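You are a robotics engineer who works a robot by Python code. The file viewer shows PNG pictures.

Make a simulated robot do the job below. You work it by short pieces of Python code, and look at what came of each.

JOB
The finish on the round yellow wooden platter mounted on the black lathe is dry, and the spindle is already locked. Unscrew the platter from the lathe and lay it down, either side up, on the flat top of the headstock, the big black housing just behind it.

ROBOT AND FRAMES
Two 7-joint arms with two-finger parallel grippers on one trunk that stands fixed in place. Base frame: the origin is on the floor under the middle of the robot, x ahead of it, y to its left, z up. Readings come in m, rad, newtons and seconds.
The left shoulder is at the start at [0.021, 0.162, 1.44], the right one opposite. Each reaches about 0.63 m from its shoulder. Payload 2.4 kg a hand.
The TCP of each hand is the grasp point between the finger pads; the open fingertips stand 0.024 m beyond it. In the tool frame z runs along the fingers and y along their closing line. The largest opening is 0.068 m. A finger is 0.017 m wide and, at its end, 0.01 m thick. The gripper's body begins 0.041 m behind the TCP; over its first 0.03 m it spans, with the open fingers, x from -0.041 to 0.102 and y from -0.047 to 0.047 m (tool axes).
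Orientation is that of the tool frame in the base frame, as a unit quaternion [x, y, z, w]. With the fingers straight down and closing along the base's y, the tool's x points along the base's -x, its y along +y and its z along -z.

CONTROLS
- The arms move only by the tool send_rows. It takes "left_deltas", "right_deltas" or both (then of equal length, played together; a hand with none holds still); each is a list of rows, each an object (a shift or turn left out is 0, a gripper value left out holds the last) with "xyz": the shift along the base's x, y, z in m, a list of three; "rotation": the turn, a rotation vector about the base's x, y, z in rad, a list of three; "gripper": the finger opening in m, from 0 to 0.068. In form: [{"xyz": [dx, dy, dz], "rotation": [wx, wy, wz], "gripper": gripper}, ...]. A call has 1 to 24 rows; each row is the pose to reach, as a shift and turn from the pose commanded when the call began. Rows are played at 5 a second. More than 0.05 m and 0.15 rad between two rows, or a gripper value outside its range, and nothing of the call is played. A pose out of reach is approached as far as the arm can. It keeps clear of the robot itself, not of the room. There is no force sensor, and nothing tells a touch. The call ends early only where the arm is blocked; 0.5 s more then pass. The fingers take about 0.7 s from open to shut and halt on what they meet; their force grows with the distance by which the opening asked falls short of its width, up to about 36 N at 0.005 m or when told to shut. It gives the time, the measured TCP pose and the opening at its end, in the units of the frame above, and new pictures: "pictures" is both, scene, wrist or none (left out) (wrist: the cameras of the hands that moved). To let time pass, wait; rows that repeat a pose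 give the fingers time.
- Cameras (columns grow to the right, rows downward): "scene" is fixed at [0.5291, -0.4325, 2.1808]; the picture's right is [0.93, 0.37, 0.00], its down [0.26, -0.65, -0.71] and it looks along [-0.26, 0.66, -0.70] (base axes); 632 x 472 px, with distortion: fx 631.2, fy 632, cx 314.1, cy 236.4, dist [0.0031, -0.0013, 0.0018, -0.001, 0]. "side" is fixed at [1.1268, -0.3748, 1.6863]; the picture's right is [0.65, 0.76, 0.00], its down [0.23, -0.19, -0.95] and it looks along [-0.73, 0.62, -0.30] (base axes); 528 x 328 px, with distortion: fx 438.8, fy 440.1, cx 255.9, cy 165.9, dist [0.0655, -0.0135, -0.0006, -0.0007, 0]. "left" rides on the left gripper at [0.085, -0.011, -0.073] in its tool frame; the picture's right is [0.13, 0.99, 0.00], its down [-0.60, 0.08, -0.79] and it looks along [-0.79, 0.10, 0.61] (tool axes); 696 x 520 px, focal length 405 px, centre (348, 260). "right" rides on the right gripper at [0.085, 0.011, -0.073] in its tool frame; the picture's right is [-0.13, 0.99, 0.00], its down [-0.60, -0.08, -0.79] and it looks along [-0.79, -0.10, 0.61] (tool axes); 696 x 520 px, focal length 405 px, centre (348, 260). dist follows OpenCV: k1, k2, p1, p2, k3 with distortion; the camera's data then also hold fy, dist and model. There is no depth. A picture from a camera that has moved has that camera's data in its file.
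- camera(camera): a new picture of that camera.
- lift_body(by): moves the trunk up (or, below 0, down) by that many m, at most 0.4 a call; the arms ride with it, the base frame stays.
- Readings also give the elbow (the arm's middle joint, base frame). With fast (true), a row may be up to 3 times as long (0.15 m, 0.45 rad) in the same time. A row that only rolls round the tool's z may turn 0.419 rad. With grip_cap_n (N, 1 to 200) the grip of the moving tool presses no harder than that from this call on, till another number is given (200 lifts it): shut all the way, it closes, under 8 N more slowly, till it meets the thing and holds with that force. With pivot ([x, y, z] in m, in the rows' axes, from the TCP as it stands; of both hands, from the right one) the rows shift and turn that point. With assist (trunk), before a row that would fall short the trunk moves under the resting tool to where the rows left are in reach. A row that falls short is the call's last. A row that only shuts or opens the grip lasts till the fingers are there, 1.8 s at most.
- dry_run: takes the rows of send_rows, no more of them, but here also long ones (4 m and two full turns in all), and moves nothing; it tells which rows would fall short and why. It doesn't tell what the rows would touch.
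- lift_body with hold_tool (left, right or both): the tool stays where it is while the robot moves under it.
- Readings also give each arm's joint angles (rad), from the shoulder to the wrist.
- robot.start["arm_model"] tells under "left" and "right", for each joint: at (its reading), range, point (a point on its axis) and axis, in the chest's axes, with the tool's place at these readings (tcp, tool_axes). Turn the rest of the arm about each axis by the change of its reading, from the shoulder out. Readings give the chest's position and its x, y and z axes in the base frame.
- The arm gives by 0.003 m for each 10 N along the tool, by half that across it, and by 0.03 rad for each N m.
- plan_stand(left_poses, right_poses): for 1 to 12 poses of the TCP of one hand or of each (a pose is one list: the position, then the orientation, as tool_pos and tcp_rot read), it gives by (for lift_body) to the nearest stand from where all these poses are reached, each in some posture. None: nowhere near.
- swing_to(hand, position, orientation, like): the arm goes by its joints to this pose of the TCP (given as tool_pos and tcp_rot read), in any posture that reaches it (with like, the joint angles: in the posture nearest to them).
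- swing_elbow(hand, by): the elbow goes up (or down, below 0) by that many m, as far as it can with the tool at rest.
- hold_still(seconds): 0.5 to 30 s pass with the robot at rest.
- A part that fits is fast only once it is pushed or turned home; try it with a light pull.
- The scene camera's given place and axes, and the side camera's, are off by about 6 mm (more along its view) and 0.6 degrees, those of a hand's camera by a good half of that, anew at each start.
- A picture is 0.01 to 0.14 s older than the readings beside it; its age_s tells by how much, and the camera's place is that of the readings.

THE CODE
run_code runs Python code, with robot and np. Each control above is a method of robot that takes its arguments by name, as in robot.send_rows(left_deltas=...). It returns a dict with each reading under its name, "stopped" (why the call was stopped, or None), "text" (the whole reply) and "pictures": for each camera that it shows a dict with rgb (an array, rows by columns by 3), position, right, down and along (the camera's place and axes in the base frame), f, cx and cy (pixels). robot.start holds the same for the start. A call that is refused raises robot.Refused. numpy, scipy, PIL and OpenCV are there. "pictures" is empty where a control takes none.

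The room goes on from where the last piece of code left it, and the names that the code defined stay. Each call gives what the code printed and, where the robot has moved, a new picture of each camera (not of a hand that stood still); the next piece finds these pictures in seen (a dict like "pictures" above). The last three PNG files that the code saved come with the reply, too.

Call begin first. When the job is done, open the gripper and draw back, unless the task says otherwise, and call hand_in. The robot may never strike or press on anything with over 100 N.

Request:
begin()

```text
The code runs in /workdir/runs/start0.
time: 0.0
left_tool_pos: [0.271, 0.3378, 1.5252]
left_tcp_rot: [0.0, 1.0, -0.001, -0.001]
left_finger_gap: 0.068
left_joint angles: [-0.115, 2.272, 0.454, 1.351, 2.234, -1.936, 0.117]
left_elbow: [0.0665, 0.3418, 1.5997]
right_tool_pos: [0.3285, 0.0346, 1.5504]
right_tcp_rot: [0.0, 1.0, 0.001, 0.001]
right_finger_gap: 0.0679
right_joint angles: [2.396, -0.126, -1.778, 0.67, -0.801, 2.005, -2.255]
right_elbow: [0.1873, -0.1074, 1.6075]
trunk travel left (down, up): [-0.652, 0.197]
chest position: [0.0062, 0.0026, 1.4396]
chest axes: [[1.0, 0.0, -0.0091], [0.0, 1.0, -0.0024], [0.0091, 0.0024, 1.0]]
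at 0 s; pictures: scene, right, left, side
```

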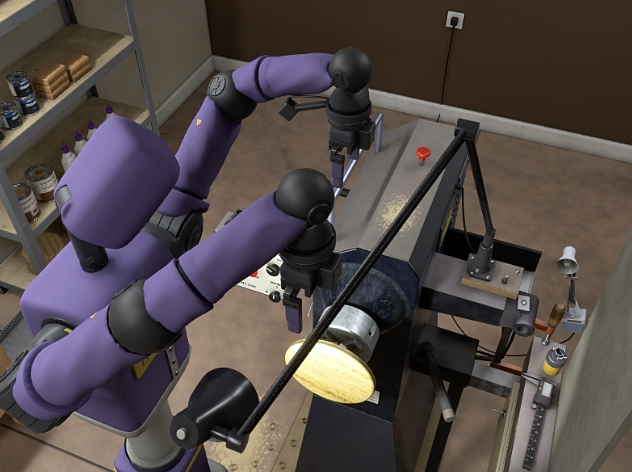

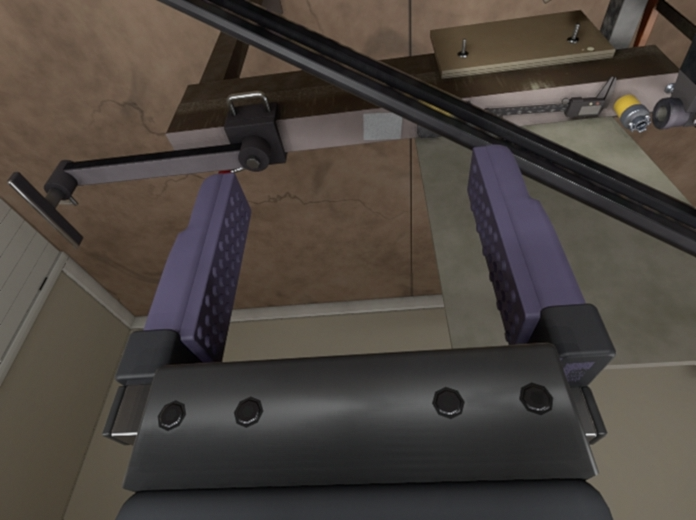

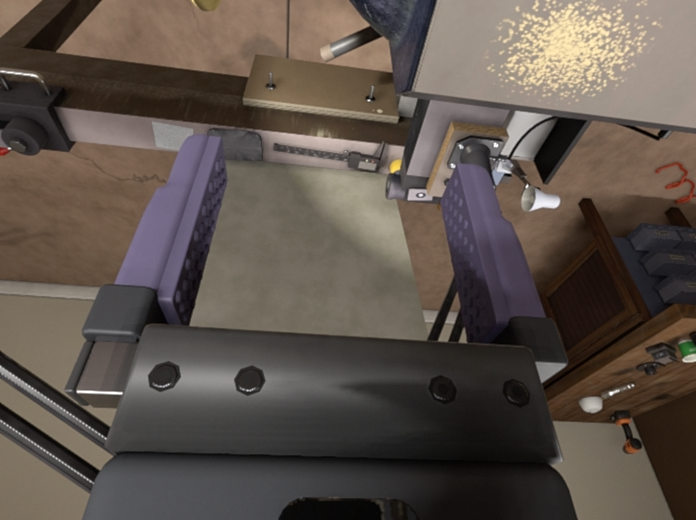

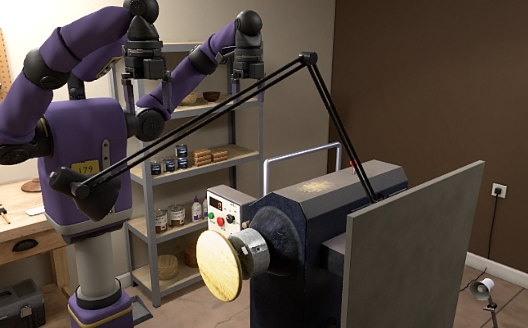

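```python
from PIL import Image
import json, pprint
print(robot.start.keys())
pprint.pprint(robot.start['arm_model'])
P=robot.start['pictures']
for k,v in P.items():
    print(k,{a:b for a,b in v.items() if a!='rgb'})
def crop(pic,box,s,name):
    im=Image.fromarray(pic['rgb']).crop(box)
    im=im.resize((int(im.width*s),int(im.height*s)),Image.LANCZOS); im.save(name)
crop(P['scene'],(180,100,600,472),3,'a.png')
crop(P['side'],(40,20,500,328),3,'b.png')
```

```text
dict_keys(['stopped', 'text', 'time', 'left_tool_pos', 'left_tcp_rot', 'left_finger_gap', 'left_joint angles', 'left_elbow', 'right_tool_pos', 'right_tcp_rot', 'right_finger_gap', 'right_joint angles', 'right_elbow', 'trunk travel left (down, up)', 'chest position', 'chest axes', 'pictures', 'arm_model'])
{'left': {'at': [-0.11572,
                 2.27242,
                 0.45396,
                 1.35106,
                 2.23437,
                 -1.9347,
                 0.11729],
          'axis': [[0.0, -1.0, -0.0024],
                   [0.9937, 0.0003, -0.1119],
                   [-0.0722, -0.7622, -0.6433],
                   [0.359, 0.5818, -0.7298],
                   [-0.9239, 0.1107, -0.3663],
                   [-0.1169, -0.9931, -0.0052],
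                   [-0.0116, -0.0039, 0.9999]],
          'point': [[0.0149, 0.0977, 0.0005],
                    [0.0149, 0.1588, 0.0007],
                    [0.0201, 0.2135, 0.0469],
                    [0.0566, 0.3337, 0.1606],
                    [0.1184, 0.347, 0.2016],
                    [0.2571, 0.3304, 0.2566],
                    [0.2577, 0.3306, 0.2016]],
          'range': [[-1.15192, 2.96706],
                    [-0.40143, 2.56563],
                    [-2.56563, 2.56563],
                    [0.03491, 2.51327],
                    [-2.86234, 2.86234],
                    [-2.00713, 2.00713],
                    [-3.00197, 3.00197]],
          'slides': [False, False, False, False, False, False, False],
          'tcp': [0.259, 0.331, 0.0906],
          'tool_axes': [[-0.9999, 0.0, -0.0116],
                        [0.0, 1.0, 0.0039],
                        [0.0116, 0.0039, -0.9999]]},
 'right': {'at': [2.39651,
                  -0.12601,
                  -1.77797,
                  0.67003,
                  -0.80041,
                  2.00486,
                  -2.25479],
           'axis': [[0.0, -1.0, -0.0024],
                    [0.7375, 0.0016, -0.6754],
                    [0.67, 0.124, 0.7319],
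                    [-0.7392, 0.2026, 0.6423],
                    [0.5678, 0.7004, 0.4325],
                    [-0.7748, 0.6322, -0.0067],
                    [0.0136, 0.006, -0.9999]],
           'point': [[0.0149, -0.1045, 0.0001],
                     [0.0149, -0.1657, -0.0001],
                     [0.063, -0.1568, 0.0524],
                     [0.177, -0.1106, 0.169],
                     [0.2266, -0.079, 0.2162],
                     [0.3118, 0.0261, 0.2811],
                     [0.3126, 0.0265, 0.2261]],
           'range': [[-1.15192, 2.96706],
                     [-0.40143, 2.56563],
                     [-2.56563, 2.56563],
                     [0.03491, 2.51327],
                     [-2.86234, 2.86234],
                     [-2.00713, 2.00713],
                     [-3.00197, 3.00197]],
           'slides': [False, False, False, False, False, False, False],
           'tcp': [0.3141, 0.0271, 0.1151],
           'tool_axes': [[-0.9999, 0.0004, -0.0136],
                         [0.0003, 1.0, 0.006],
                         [0.0136, 0.006, -0.9999]]}}
scene {'position': array([ 0.5291, -0.4325,  2.1808]), 'right': array([0.9292, 0.3696, 0.    ]), 'down': array([ 0.2604, -0.6547, -0.7096]), 'along': array([-0.2622,  0.6594, -0.7046]), 'f': 631.2, 'cx': 314.1, 'cy': 236.4, 'fy': 632.0, 'dist': array([ 0.0031, -0.0013,  0.0018, -0.001 ,  0.    ]), 'model': 'radial', 'age_s': 0.092}
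right {'position': array([0.2425, 0.0449, 1.6239]), 'right': array([0.1296, 0.9916, 0.0013]), 'down': array([ 0.6038, -0.08  ,  0.7931]), 'along': array([ 0.7865, -0.1019, -0.6091]), 'f': 405.0, 'cx': 348.0, 'cy': 260.0, 'age_s': 0.024}
left {'position': array([0.1867, 0.327 , 1.5987]), 'right': array([-1.288e-01,  9.917e-01, -3.000e-04]), 'down': array([0.6042, 0.0786, 0.793 ]), 'along': array([ 0.7863,  0.102 , -0.6093]), 'f': 405.0, 'cx': 348.0, 'cy': 260.0, 'age_s': 0.02}
side {'position': array([ 1.1268, -0.3748,  1.6863]), 'right': array([0.6478, 0.7618, 0.    ]), 'down': array([ 0.2266, -0.1927, -0.9547]), 'along': array([-0.7273,  0.6185, -0.2974]), 'f': 438.8, 'cx': 255.9, 'cy': 165.9, 'fy': 440.1, 'dist': array([ 0.0655, -0.0135, -0.0006, -0.0007,  0.    ]), 'model': 'radial', 'age_s': 0.067}
at 0 s; pictures: a.png, b.png
```

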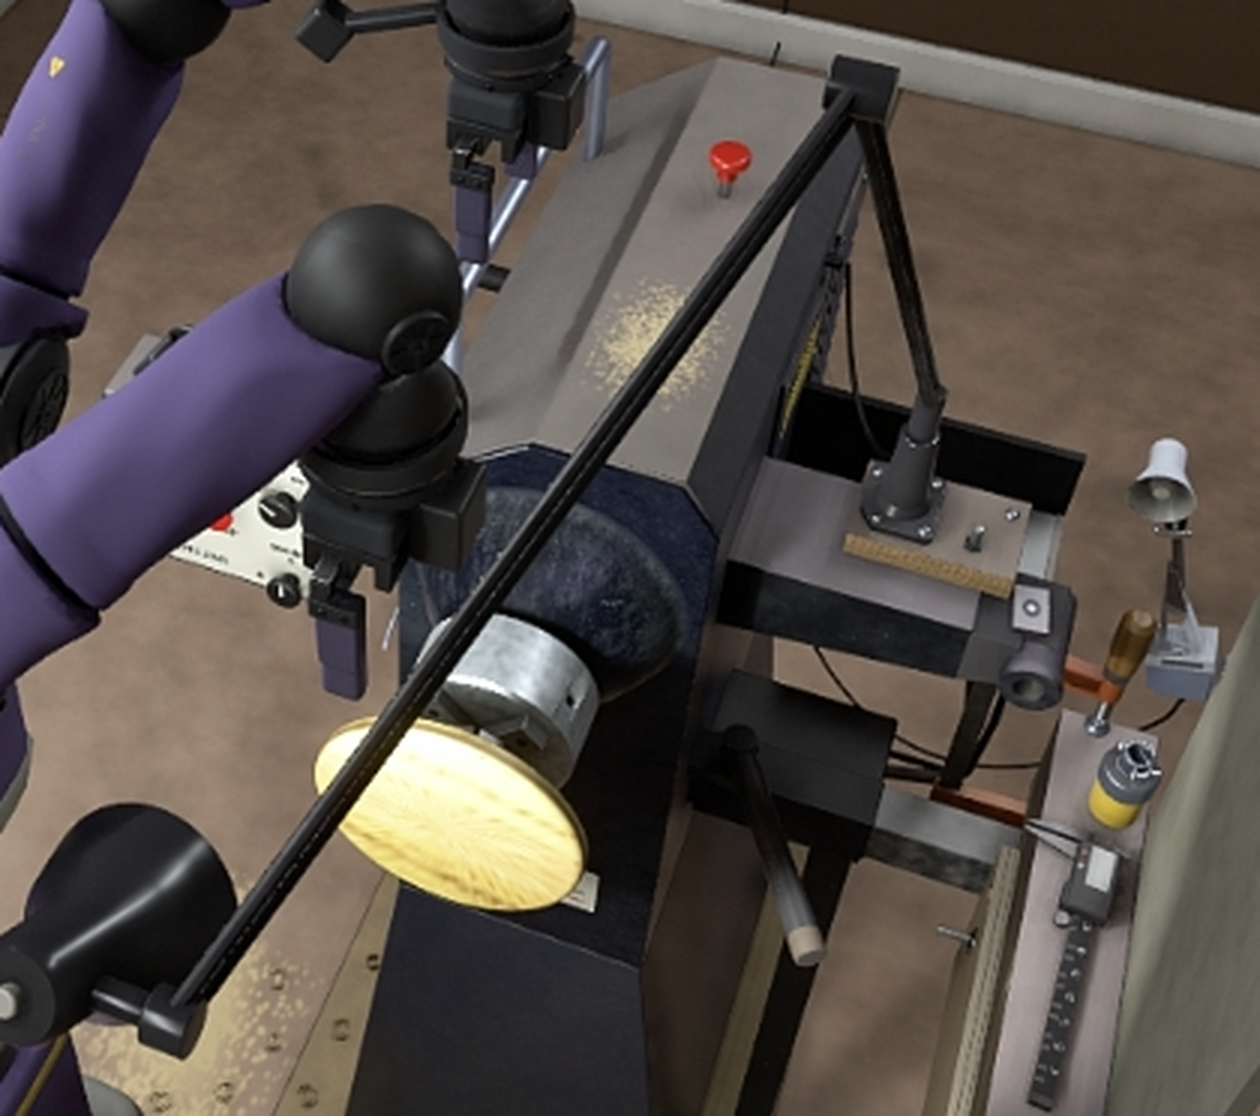

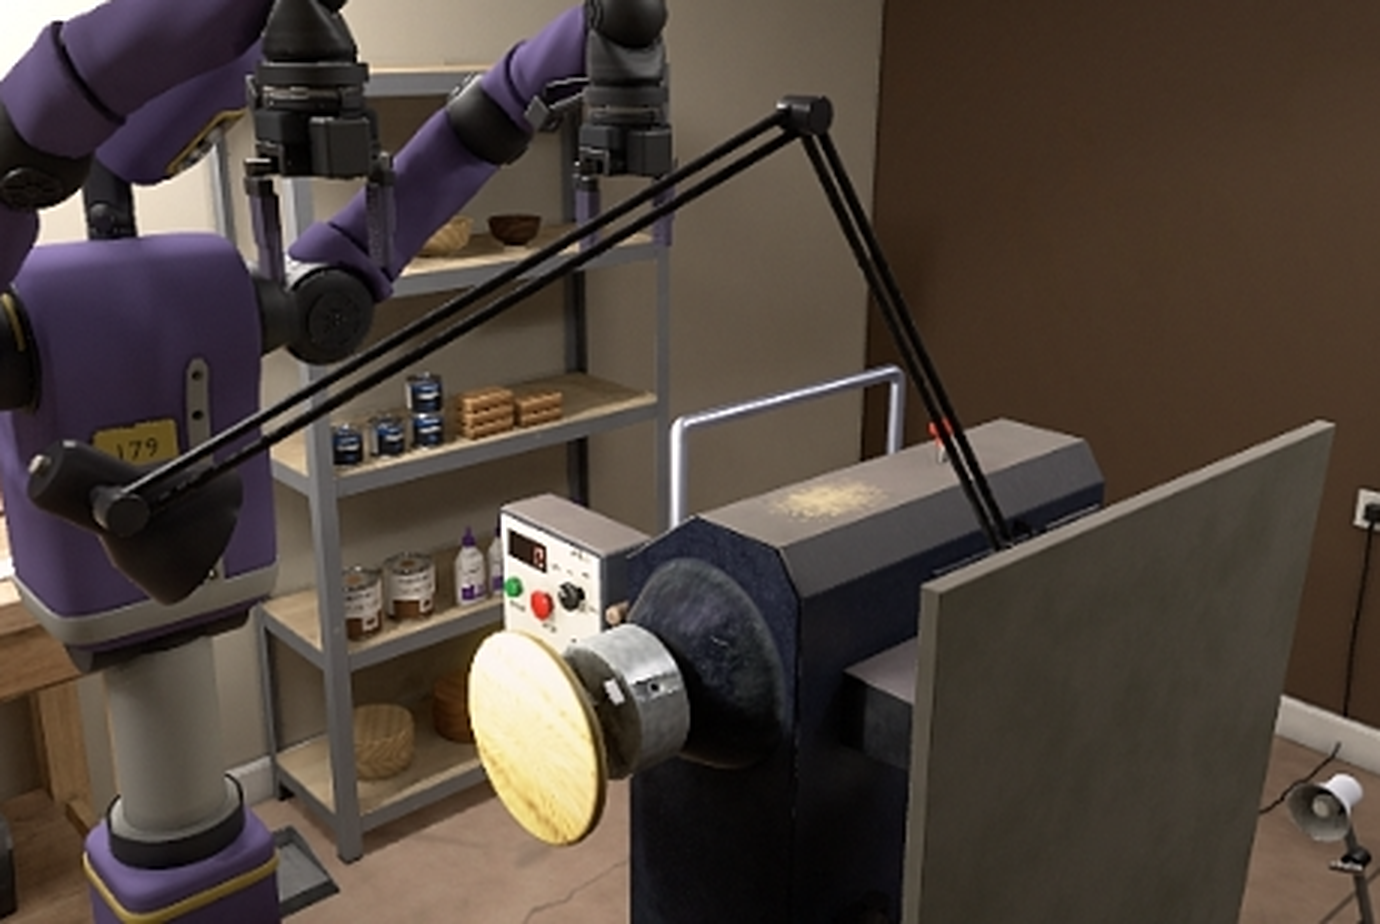

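```python
import cv2
from scipy.spatial.transform import Rotation as R
np.set_printoptions(precision=4,suppress=True,linewidth=150)
def KD(p):
    K=np.array([[p['f'],0,p['cx']],[0,p.get('fy',p['f']),p['cy']],[0,0,1.]])
    return K,np.array(p.get('dist',np.zeros(5)),float)
def axes(p): return np.array([p['right'],p['down'],p['along']],float)
def ray(p,uv):
    K,D=KD(p)
    n=cv2.undistortPoints(np.array([[uv]],float),K,D)[0,0]
    d=axes(p).T@np.array([n[0],n[1],1]); return np.array(p['position']),d/np.linalg.norm(d)
def proj(p,X):
    K,D=KD(p); X=np.atleast_2d(X).astype(float)
    C=(X-p['position'])@axes(p).T
    return cv2.projectPoints(C,np.zeros(3),np.zeros(3),K,D)[0][:,0]
def tri(*obs):
    A=np.zeros((3,3));b=np.zeros(3);rs=[]
    for p,uv in obs:
        o,d=ray(p,uv);M=np.eye(3)-np.outer(d,d);A+=M;b+=M@o;rs.append((o,M))
    X=np.linalg.solve(A,b)
    return X,[round(float(np.linalg.norm(M@(X-o))),4) for o,M in rs]
def onplane(p,uv,ax,val):
    o,d=ray(p,uv); return o+d*(val-o[ax])/d[ax]
S0,D0=P['scene'],P['side']
sa=lambda x,y:(180+x/3-.33,100+y/3-.33)
sb=lambda x,y:(40+x/3-.33,20+y/3-.33)
for n,a,b in [('platter c',(448,818),(533,738)),('lamp elbow',(862,88),(805,115)),('lamp head joint',(172,1018),(122,510)),('lamp knob',(5,1000),(38,465)),
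 ('red knob',(730,160),(940,430)),('top front L',(532,445),(697,517)),('top front R',(686,487),(778,549)),('top back L',(718,58),(1003,420)),('cham',(720,540),(800,600)),('dust',(655,345),(828,500)),('rail far',(600,42),(895,372)),('chuck hole',(570,700),(655,688))]:
    print(n,*tri((S0,sa(*a)),(D0,sb(*b))))
```

```text
platter c [0.2965 0.2137 1.1084] [0.0122, 0.0122]
lamp elbow [0.4486 0.3618 1.6311] [0.0103, 0.0103]
lamp head joint [ 0.279  -0.0974  1.3851] [0.0101, 0.0101]
lamp knob [ 0.2136 -0.1262  1.4058] [0.0104, 0.0104]
red knob [0.3273 0.7184 1.2957] [0.0151, 0.0151]
top front L [0.2758 0.4208 1.2543] [0.0118, 0.0118]
top front R [0.3831 0.4199 1.2559] [0.0123, 0.0123]
top back L [0.2737 0.9063 1.2571] [0.0132, 0.0132]
cham [0.4116 0.4188 1.2169] [0.0116, 0.0116]
dust [0.3251 0.5476 1.255 ] [0.0113, 0.0113]
rail far [0.1972 0.8011 1.3182] [0.0144, 0.0144]
chuck hole [0.347  0.3084 1.1437] [0.0121, 0.0121]
at 0 s; pictures: none, as the robot has not moved
```

```python
for n,a,b in [('panel red',(222,522),(541,604)),('panel knob',(277,510),(571,597)),('panel top L back',(140,337),(548,495)),('rail near',(455,340),(680,425)),('lamp shade rim',(170,820),(238,490))]:
    print(n,*tri((S0,sa(*a)),(D0,sb(*b))))
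for uv in [(502,507),(605,557),(548,495),(655,540)]:
    print(uv,onplane(D0,sb(*uv),2,1.26),onplane(D0,sb(*uv),1,0.40))
r=robot.dry_run(left_deltas=[{'xyz':[-0.03,-0.12,-0.05]},{'xyz':[-0.03,-0.12,-0.17],'rotation':[0,0.3,0]}])
print(r)
```

```text
panel red [0.0357 0.4107 1.0859] [0.0129, 0.0129]
panel knob [0.0782 0.4207 1.1062] [0.0134, 0.0134]
panel top L back [-0.075   0.5034  1.1619] [0.0133, 0.0133]
rail near [0.2161 0.4428 1.321 ] [0.0031, 0.0031]
lamp shade rim [0.2224 0.0058 1.3613] [0.012, 0.012]
(502, 507) [0.1584 0.2691 1.26  ] [-0.0385  0.4     1.1733]
(605, 557) [0.3158 0.2664 1.26  ] [0.1468 0.4    1.1712]
(548, 495) [0.1595 0.3213 1.26  ] [0.0501 0.4    1.2118]
(655, 540) [0.3138 0.3238 1.26  ] [0.2251 0.4    1.2135]
{'stopped': None, 'text': 'every row is in reach', 'every row is in reach': '', 'pictures': {}}
at 0 s; pictures: scene, side
```

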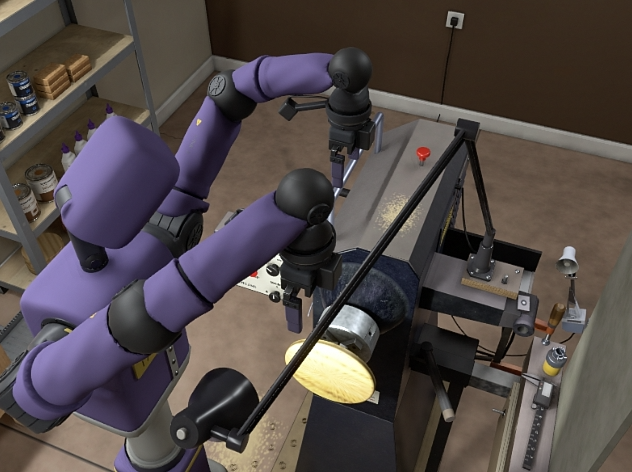

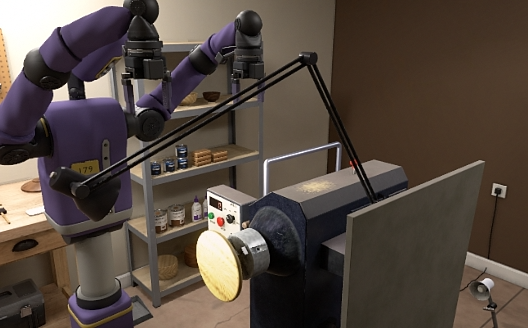

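```python
st=robot.start
cmd={h:[np.array(st[h+'_tool_pos']),R.from_quat(st[h+'_tcp_rot'])] for h in('left','right')}
R0=R.from_quat([0,1,0,0])
last=st
def show(r,hs=('left','right')):
    print('t',r['time'],'stopped',r['stopped'],'chest',r['chest position'])
    for h in hs:
        e=(R.from_quat(r[h+'_tcp_rot'])*cmd[h][1].inv()).as_rotvec()
        print(' ',h,r[h+'_tool_pos'],'err',np.array(r[h+'_tool_pos'])-cmd[h][0],'rerr',e,'gap',r[h+'_finger_gap'],'\n    q',r[h+'_joint angles'],'elb',r[h+'_elbow'])
def rows_of(h,poses):
    p0,r0=cmd[h];out=[]
    for q in poses:
        d={'xyz':[float(v) for v in q[0]-p0],'rotation':[float(v) for v in (q[1]*r0.inv()).as_rotvec()]}
        if len(q)>2 and q[2] is not None: d['gripper']=float(q[2])
        out.append(d)
    return out
def line(a,b,dp=0.03,dr=0.1,g=None):
    w=(b[1]*a[1].inv()).as_rotvec()
    n=int(max(1,np.ceil(np.linalg.norm(np.array(b[0])-a[0])/dp),np.ceil(np.linalg.norm(w)/dr)))
    return [(a[0]+(np.array(b[0])-a[0])*k/n,R.from_rotvec(w*k/n)*a[1],g) for k in range(1,n+1)]
def play(h,poses,**kw):
    global last
    for i in range(0,len(poses),24):
        ch=poses[i:i+24]
        r=robot.send_rows(**{h+'_deltas':rows_of(h,ch)},**kw); last=r
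        cmd[h]=[np.array(ch[-1][0],float),ch[-1][1]]
        if r['stopped']:
            print('STOPPED',r['text']); 
            cmd[h]=[np.array(r[h+'_tool_pos']),R.from_quat(r[h+'_tcp_rot'])]
            break
    return r
def go(h,p,rot=None,dp=0.03,dr=0.1,g=None,**kw):
    return play(h,line(cmd[h],(np.array(p,float),rot if rot is not None else cmd[h][1]),dp,dr,g),**kw)
Ry=lambda a:R.from_rotvec([0,a,0]); Rx=lambda a:R.from_rotvec([a,0,0]); Rz=lambda a:R.from_rotvec([0,0,a])
tgt=(np.array([0.20,0.24,1.42]),Ry(0.4)*R0)
ps=line(cmd['left'],(np.array([0.22,0.30,1.48]),R0))
ps+=line(ps[-1],tgt)
print(robot.dry_run(left_deltas=rows_of('left',ps))['text'])
r=play('left',ps); show(r); print(r['text'])
```

```text
every row is in reach
t 2.5 stopped None chest [0.007, 0.0031, 1.44]
  left [0.1991, 0.2385, 1.4208] err [-0.0009 -0.0015  0.0008] rerr [-0.0004 -0.0013 -0.002 ] gap 0.068 
    q [-0.075, 2.314, 0.278, 2.059, 2.503, -1.7, 0.538] elb [0.0607, 0.3339, 1.6066]
  right [0.3289, 0.0344, 1.5501] err [ 0.0004 -0.0002 -0.0003] rerr [-0.002  0.002  0.   ] gap 0.0679 
    q [2.395, -0.133, -1.778, 0.66, -0.801, 2.009, -2.258] elb [0.1846, -0.1056, 1.6039]
time: 2.5
left_tool_pos: [0.1991, 0.2385, 1.4208]
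left_tcp_rot: [0.001, 0.98, 0.0, -0.198]
left_finger_gap: 0.068
left_joint angles: [-0.075, 2.314, 0.278, 2.059, 2.503, -1.7, 0.538]
left_elbow: [0.0607, 0.3339, 1.6066]
right_tool_pos: [0.3289, 0.0344, 1.5501]
right_tcp_rot: [0.0, 1.0, 0.0, 0.0]
right_finger_gap: 0.0679
right_joint angles: [2.395, -0.133, -1.778, 0.66, -0.801, 2.009, -2.258]
right_elbow: [0.1846, -0.1056, 1.6039]
left joints allow a turn about the tool's z of: [3.84, -2.618]
trunk travel left (down, up): [-0.652, 0.197]
chest position: [0.007, 0.0031, 1.44]
chest axes: [[1.0, 0.0, -0.0091], [0.0, 1.0, -0.002], [0.0091, 0.002, 1.0]]
at 3 s; pictures: scene, left, side
```

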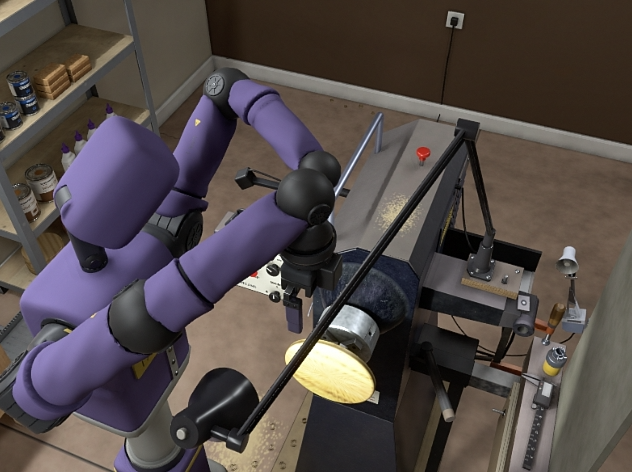

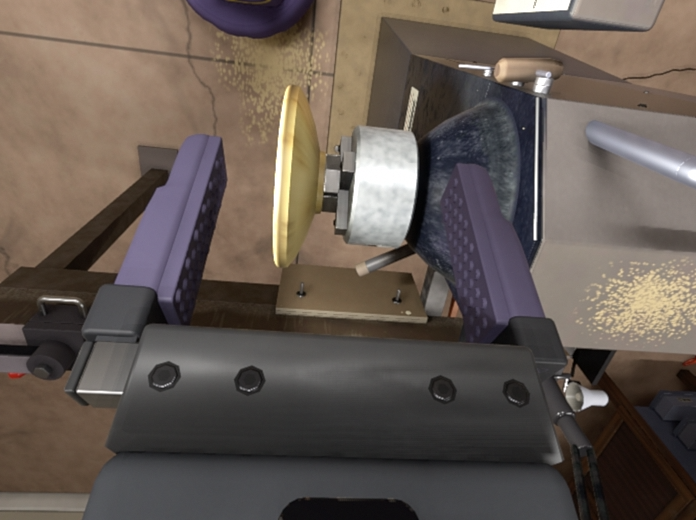

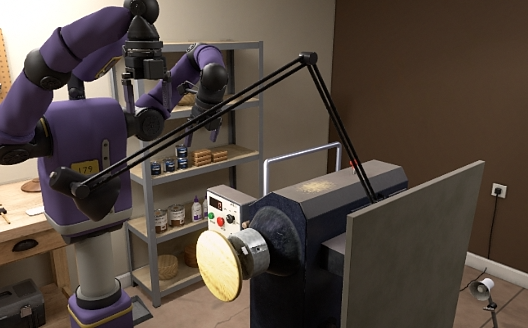

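```python
V={}
V['L1']=seen['left']
crop(V['L1'],(250,60,450,290),5,'a.png')
r=go('left',[0.24,0.22,1.30],Ry(0.4)*R0); show(r,['left'])
V['L2']=robot.camera(camera='left')['pictures']['left']
crop(V['L2'],(200,0,560,340),3.5,'b.png')
```

```text
t 4.1 stopped None chest [0.0073, 0.0033, 1.4404]
  left [0.2387, 0.218, 1.3003] err [-0.0013 -0.002   0.0003] rerr [-0.0004 -0.0013 -0.002 ] gap 0.068 
    q [-0.632, 2.306, 0.422, 2.065, 2.246, -1.328, 0.658] elb [0.1413, 0.3311, 1.5607]
at 4 s; pictures: scene, left, side, a.png, b.png
```

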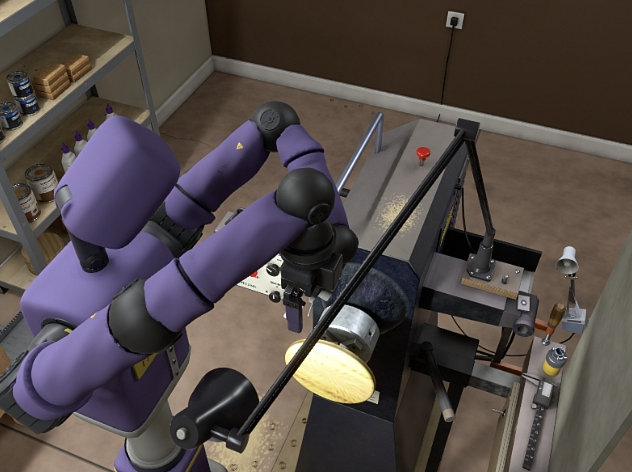

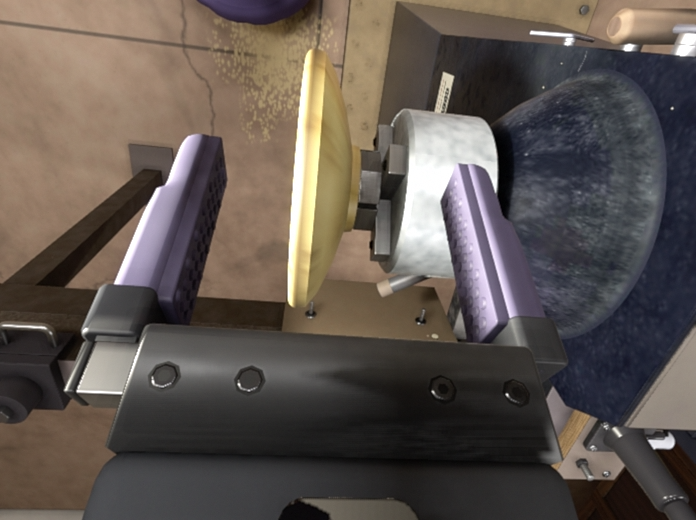

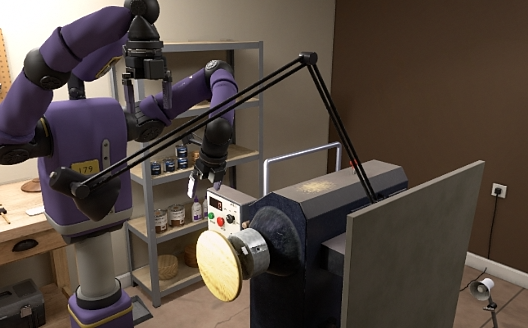

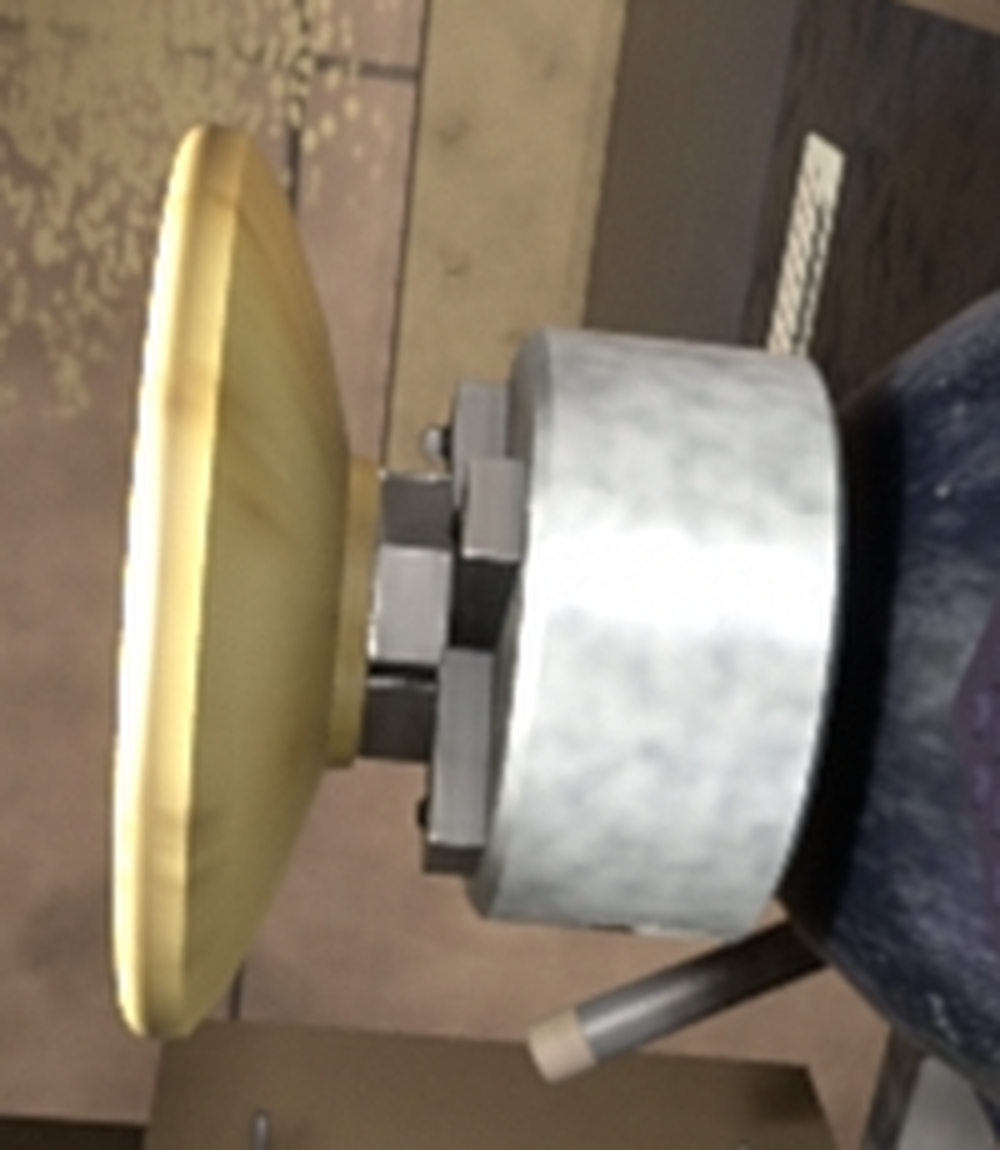

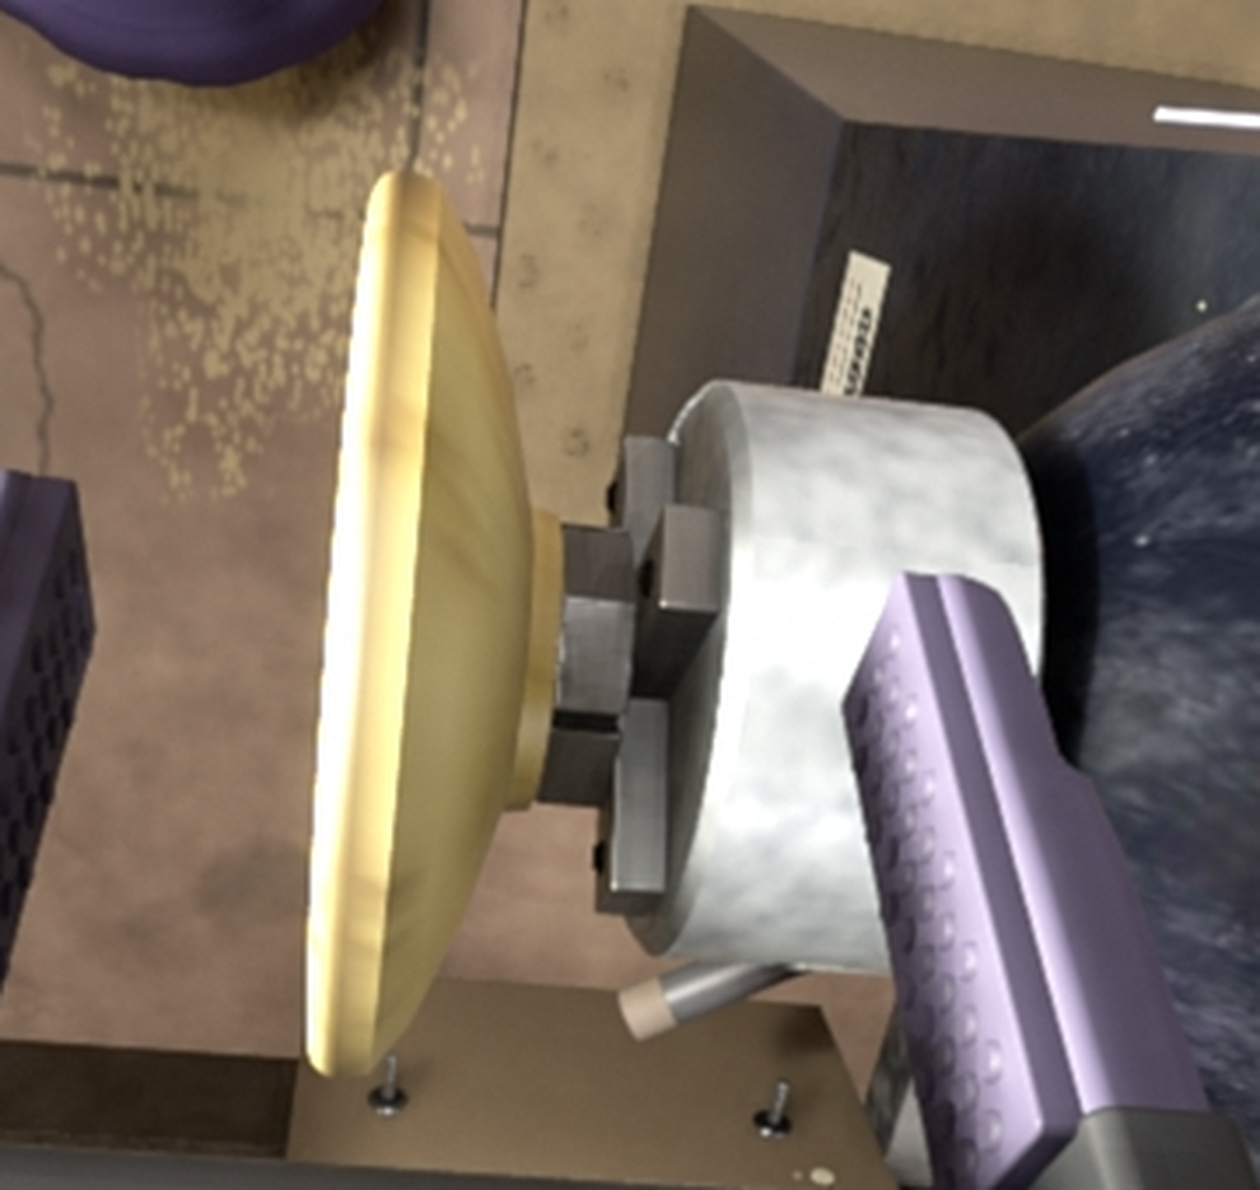

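```python
from scipy.optimize import least_squares
def cp(box,s): return lambda x,y:(box[0]+(x+.5)/s-.5,box[1]+(y+.5)/s-.5)
c1=cp((250,60),5);c2=cp((200,0),3.5)
T=[(V['L1'],c1(210,125)),(V['L1'],c1(155,1037)),(V['L2'],c2(402,172)),(V['L2'],c2(337,1076))]
def fitc(T,x0=(0.3,1.11,0.09)):
    def res(x):
        o_=[]
        for p,uv in T:
            o,d=ray(p,uv); d2=d[[0,2]]/np.linalg.norm(d[[0,2]]); v=np.array(x[:2])-o[[0,2]]
            o_.append(abs(v[0]*d2[1]-v[1]*d2[0])-x[2])
        return o_
    s=least_squares(res,x0); 
    ys=[]
    for p,uv in T:
        o,d=ray(p,uv); t=((s.x[:2]-o[[0,2]])@d[[0,2]])/(d[[0,2]]@d[[0,2]]); ys.append(o+t*d)
    return s.x,s.fun,np.array(ys)
print(*fitc(T),sep='\n')
Tc=[(V['L1'],c1(560,330)),(V['L1'],c1(500,920)),(V['L2'],c2(740,381)),(V['L2'],c2(680,957))]
print(*fitc(Tc,(0.3,1.11,.05)),sep='\n')
print(tri((V['L1'],c1(465,553)),(V['L2'],c2(660,608))),tri((V['L1'],c1(430,845)),(V['L2'],c2(612,890))),tri((V['L1'],c1(813,133)),(V['L2'],c2(851,252))))
```

```text
[0.2944 1.0977 0.0945]
[ 0.0006 -0.0005 -0.0006  0.0005]
[[0.2    0.2015 1.0861]
 [0.3748 0.2025 1.1464]
 [0.2006 0.202  1.0936]
 [0.3706 0.2027 1.1543]]
[0.2927 1.1015 0.0627]
[ 0.0003 -0.0003 -0.0003  0.0003]
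[[0.2309 0.2755 1.0895]
 [0.3483 0.2749 1.1301]
 [0.231  0.2747 1.0928]
 [0.3468 0.2763 1.1338]]
(array([0.2661, 0.2576, 1.1376]), [0.0009, 0.0009]) (array([0.325 , 0.2565, 1.145 ]), [0.0003, 0.0003]) (array([0.2291, 0.4137, 0.6494]), [0.0003, 0.0003])
at 4 s; pictures: none, as the robot has not moved
```

```python
import time
C=np.array([0.294,0.203,1.100])
d2r=np.pi/180
def pose(phi,rho,dy=0.,tilt=0.):
    a=phi*d2r
    return (C+np.array([rho*np.sin(a),dy,rho*np.cos(a)]),Ry(a+tilt*d2r)*R0)
for rho in(0.08,0.13):
  for a0 in (25,35,45):
    ps=[pose(a,rho) for a in np.linspace(a0,-90,12)]
    print(rho,a0,np.linspace(a0,-90,12).round(),robot.dry_run(left_deltas=rows_of('left',ps))['text'])
```

```text
0.08 25 [ 25.  15.   4.  -6. -17. -27. -38. -48. -59. -69. -80. -90.] left hand would fall short: row 1, 2, 7, 8, 9, 10, 11, 12 (row 1: joint 1, 2 at its end (1 is at the shoulder); short by 0.039 m and 0.017 rad; another posture of the arm reaches the last pose; with assist the robot looks for a place from which the rows are in reach)
0.08 35 [ 35.  24.  12.   1. -10. -22. -33. -45. -56. -67. -79. -90.] left hand would fall short: row 1, 2, 3, 8, 9, 10, 11, 12 (row 1: joint 1, 2 at its end (1 is at the shoulder); short by 0.069 m and 0.087 rad; another posture of the arm reaches the last pose; with assist the robot looks for a place from which the rows are in reach)
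0.08 45 [ 45.  33.  20.   8.  -4. -16. -29. -41. -53. -65. -78. -90.] left hand would fall short: row 1, 2, 3, 8, 9, 10, 11, 12 (row 1: joint 1, 2 at its end (1 is at the shoulder); short by 0.093 m and 0.209 rad; another posture of the arm reaches the last pose; with assist the robot looks for a place from which the rows are in reach)
0.13 25 [ 25.  15.   4.  -6. -17. -27. -38. -48. -59. -69. -80. -90.] left hand would fall short: row 1, 6, 7, 8, 9, 10, 11, 12 (row 1: joint 1, 2 at its end (1 is at the shoulder); short by 0.027 m and 0.0 rad; another posture of the arm reaches the last pose; with assist the robot looks for a place from which the rows are in reach)
0.13 35 [ 35.  24.  12.   1. -10. -22. -33. -45. -56. -67. -79. -90.] left hand would fall short: row 1, 2, 6, 7, 8, 9, 10, 11, 12 (row 1: joint 1, 2 at its end (1 is at the shoulder); short by 0.065 m and 0.087 rad; another posture of the arm reaches the last pose; with assist the robot looks for a place from which the rows are in reach)
0.13 45 [ 45.  33.  20.   8.  -4. -16. -29. -41. -53. -65. -78. -90.] left hand would fall short: row 1, 2, 3, 7, 8, 9, 10, 11, 12 (row 1: joint 1, 2 at its end (1 is at the shoulder); short by 0.096 m and 0.209 rad; another posture of the arm reaches the last pose; with assist the robot looks for a place from which the rows are in reach)
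at 4 s; pictures: scene, side
```

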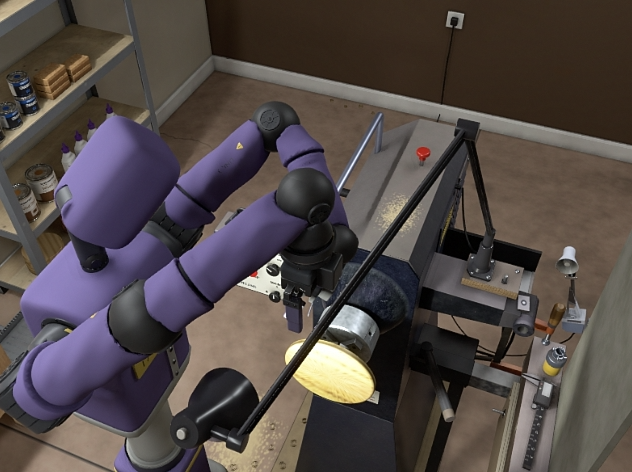

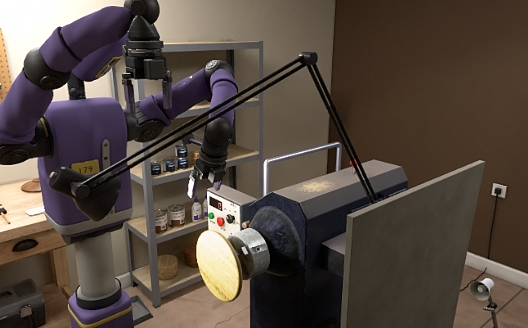

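```python
AM=st['arm_model']
def fk(h,q,chest,cax=np.eye(3)):
    m=AM[h];Rm=np.eye(3);t=np.zeros(3);pts=[]
    for i in range(7):
        a=np.array(m['axis'][i]);a=a/np.linalg.norm(a);p=np.array(m['point'][i])
        pts.append(Rm@p+t)
        Ri=R.from_rotvec(a*(q[i]-m['at'][i])).as_matrix()
        t=t+Rm@(p-Ri@p);Rm=Rm@Ri
    pts.append(Rm@np.array(m['tcp'])+t)
    B=np.array(cax).T
    return np.array(pts)@B.T+chest, B@Rm@np.array(m['tool_axes']).T
r=last
for h in('left','right'):
    pts,Rm=fk(h,r[h+'_joint angles'],np.array(r['chest position']),r['chest axes']);print(pts,Rm,r[h+'_tool_pos'],r[h+'_elbow'])
def ik(h,ps,q0,chest,cax=np.eye(3),w=0.003):
    lo,hi=np.array(AM[h]['range']).T; lo=lo+.03;hi=hi-.03
    q0=np.clip(q0,lo+1e-3,hi-1e-3)
    def res(q):
        pts,Rm=fk(h,q,chest,cax)
        return np.r_[pts[-1]-ps[0],0.2*(R.from_matrix(Rm)*ps[1].inv()).as_rotvec(),w*(q-q0)]
    s=least_squares(res,q0,bounds=(lo,hi),max_nfev=60)
    return s.x,np.linalg.norm(s.fun[:6])
for dz in(0,-0.08,-0.14,-0.2):
    ch=np.array(r['chest position'])+[0,0,dz];print('dz',dz)
    q=np.array(r['left_joint angles'])
    for a in range(50,-81,-15):
        q,e=ik('left',pose(a,0.08),q,ch,r['chest axes']);pts,_=fk('left',q,ch,r['chest axes'])
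        print(a,round(e,4),q.round(2),pts[3].round(3),pts[5].round(3))
```

```text
[[0.0222 0.101  1.4406]
 [0.0222 0.1621 1.4406]
 [0.0509 0.2153 1.4793]
 [0.1417 0.3323 1.5617]
 [0.2057 0.304  1.5338]
 [0.2981 0.2149 1.4558]
 [0.2769 0.2152 1.4051]
 [0.2343 0.2156 1.3026]] [[-0.9232  0.0028 -0.3843]
 [ 0.0013  1.      0.004 ]
 [ 0.3843  0.0032 -0.9232]] [0.2387, 0.218, 1.3003] [0.1413, 0.3311, 1.5607]
[[ 0.0222 -0.1012  1.4406]
 [ 0.0222 -0.1624  1.4405]
 [ 0.0707 -0.1533  1.4926]
 [ 0.1856 -0.1067  1.6082]
 [ 0.2355 -0.0747  1.6548]
 [ 0.3208  0.0311  1.7184]
 [ 0.3211  0.0313  1.6634]
 [ 0.3216  0.0315  1.5524]] [[-1.     -0.0004  0.0044]
 [-0.0004  1.      0.0024]
 [-0.0044  0.0024 -1.    ]] [0.3281, 0.035, 1.5506] [0.1865, -0.1059, 1.6062]
dz 0
50 0.1173 [-1.12  2.54  0.41  1.53  2.46 -1.22  0.31] [0.216 0.29  1.506] [0.372 0.238 1.357]
35 0.0701 [-1.12  2.54  0.43  1.58  2.38 -1.11  0.37] [0.216 0.289 1.506] [0.367 0.228 1.355]
20 0.0254 [-1.12  2.54  0.44  1.67  2.24 -0.95  0.49] [0.216 0.289 1.506] [0.354 0.215 1.349]
5 0.0001 [-1.04  2.54  0.35  1.9   1.95 -0.69  0.79] [0.21  0.291 1.52 ] [0.316 0.203 1.345]
-10 0.0002 [-1.05  2.26  0.42  2.22  1.15 -0.75  1.39] [0.174 0.34  1.5  ] [0.251 0.203 1.342]
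-25 0.0002 [-1.12  2.13  0.35  2.44  0.45 -0.91  1.84] [0.154 0.361 1.476] [0.19  0.203 1.323]
-40 0.0197 [-1.12  2.3   0.    2.48 -0.21 -1.03  2.42] [0.178 0.34  1.486] [0.149 0.222 1.3  ]
-55 0.0002 [-0.53  1.15 -0.58  2.4  -0.64 -0.97  1.56] [-0.016  0.374  1.333] [0.092 0.203 1.241]
-70 0.0001 [-0.57  1.01 -0.69  2.16 -1.25 -0.94  1.93] [-0.037  0.356  1.311] [0.063 0.203 1.184]
dz -0.08
50 0.0808 [-1.12  2.54  0.57  1.39  2.46 -1.54  0.35] [0.217 0.287 1.428] [0.401 0.23  1.317]
35 0.0337 [-1.12  2.54  0.62  1.42  2.37 -1.46  0.4 ] [0.217 0.286 1.429] [0.399 0.217 1.323]
20 0.0 [-1.04  2.51  0.6   1.59  2.26 -1.28  0.51] [0.208 0.292 1.443] [0.378 0.203 1.331]
5 0.0001 [-0.83  2.36  0.51  1.98  1.98 -1.03  0.78] [0.17  0.322 1.464] [0.316 0.203 1.345]
-10 0.0001 [-0.69  2.17  0.43  2.31  1.51 -0.93  1.15] [0.133 0.353 1.456] [0.251 0.203 1.342]
-25 0.0184 [-0.69  1.99  0.37  2.48  1.06 -0.96  1.37] [0.109 0.377 1.427] [0.212 0.209 1.324]
-40 0.0538 [-0.74  1.75  0.2   2.48  0.54 -0.85  1.42] [0.073 0.397 1.378] [0.187 0.235 1.277]
-55 0.0491 [-0.88  1.07 -0.05  2.48 -0.52 -0.73  1.42] [-0.05   0.372  1.268] [0.101 0.229 1.191]
-70 0.0109 [-0.98  0.81 -0.12  2.48 -1.04 -0.66  1.56] [-0.102  0.334  1.247] [0.063 0.206 1.171]
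dz -0.14
50 0.0612 [-1.12  2.54  0.71  1.28  2.44 -1.78  0.39] [0.217 0.284 1.371] [0.418 0.225 1.295]
35 0.0159 [-1.12  2.54  0.8   1.3   2.34 -1.72  0.44] [0.217 0.283 1.373] [0.418 0.21  1.309]
20 0.0 [-0.98  2.41  0.8   1.59  2.22 -1.53  0.58] [0.191 0.307 1.392] [0.378 0.203 1.331]
5 0.0001 [-0.8   2.22  0.78  1.96  1.99 -1.35  0.8 ] [0.15  0.342 1.397] [0.316 0.203 1.345]
-10 0.0001 [-0.68  2.    0.77  2.3   1.69 -1.28  1.03] [0.111 0.372 1.379] [0.251 0.203 1.342]
-25 0.0194 [-0.62  1.84  0.7   2.48  1.42 -1.25  1.14] [0.085 0.389 1.353] [0.214 0.209 1.329]
-40 0.0639 [-0.48  1.64  0.49  2.48  1.21 -1.15  1.01] [0.056 0.4   1.315] [0.207 0.237 1.306]
-55 0.0874 [-0.89  0.83  0.57  2.48  0.82 -0.63  0.31] [-0.082  0.349  1.19 ] [0.132 0.288 1.193]
-70 0.056 [-0.97  0.27  0.26  2.48  0.45 -0.15 -0.07] [-0.154  0.232  1.152] [0.066 0.229 1.118]
dz -0.2
50 0.05 [-1.12  2.54  0.87  1.18  2.42 -1.98  0.44] [0.217 0.282 1.315] [0.428 0.221 1.275]
35 0.0076 [-1.12  2.54  1.01  1.18  2.29 -1.98  0.49] [0.217 0.28  1.318] [0.427 0.206 1.303]
20 0.0 [-0.97  2.37  1.05  1.52  2.19 -1.79  0.64] [0.185 0.313 1.334] [0.378 0.203 1.331]
5 0.0 [-0.84  2.17  1.08  1.88  2.04 -1.64  0.81] [0.146 0.346 1.333] [0.316 0.203 1.345]
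-10 0.0 [-0.75  1.97  1.11  2.21  1.85 -1.54  0.98] [0.11  0.373 1.317] [0.251 0.203 1.342]
-25 0.006 [-0.7   1.79  1.13  2.48  1.63 -1.49  1.11] [0.08  0.39  1.291] [0.197 0.205 1.326]
-40 0.0536 [-0.64  1.68  1.06  2.48  1.53 -1.42  1.  ] [0.061 0.398 1.271] [0.193 0.225 1.32 ]
-55 0.0955 [-0.52  1.26  0.9   2.48  1.38 -1.29  0.6 ] [0.009 0.396 1.186] [0.176 0.283 1.28 ]
-70 0.0961 [-0.76  0.13  0.67  2.48  1.47 -0.65 -0.83] [-0.125  0.209  1.056] [0.08  0.285 1.095]
at 4 s; pictures: none, as the robot has not moved
```

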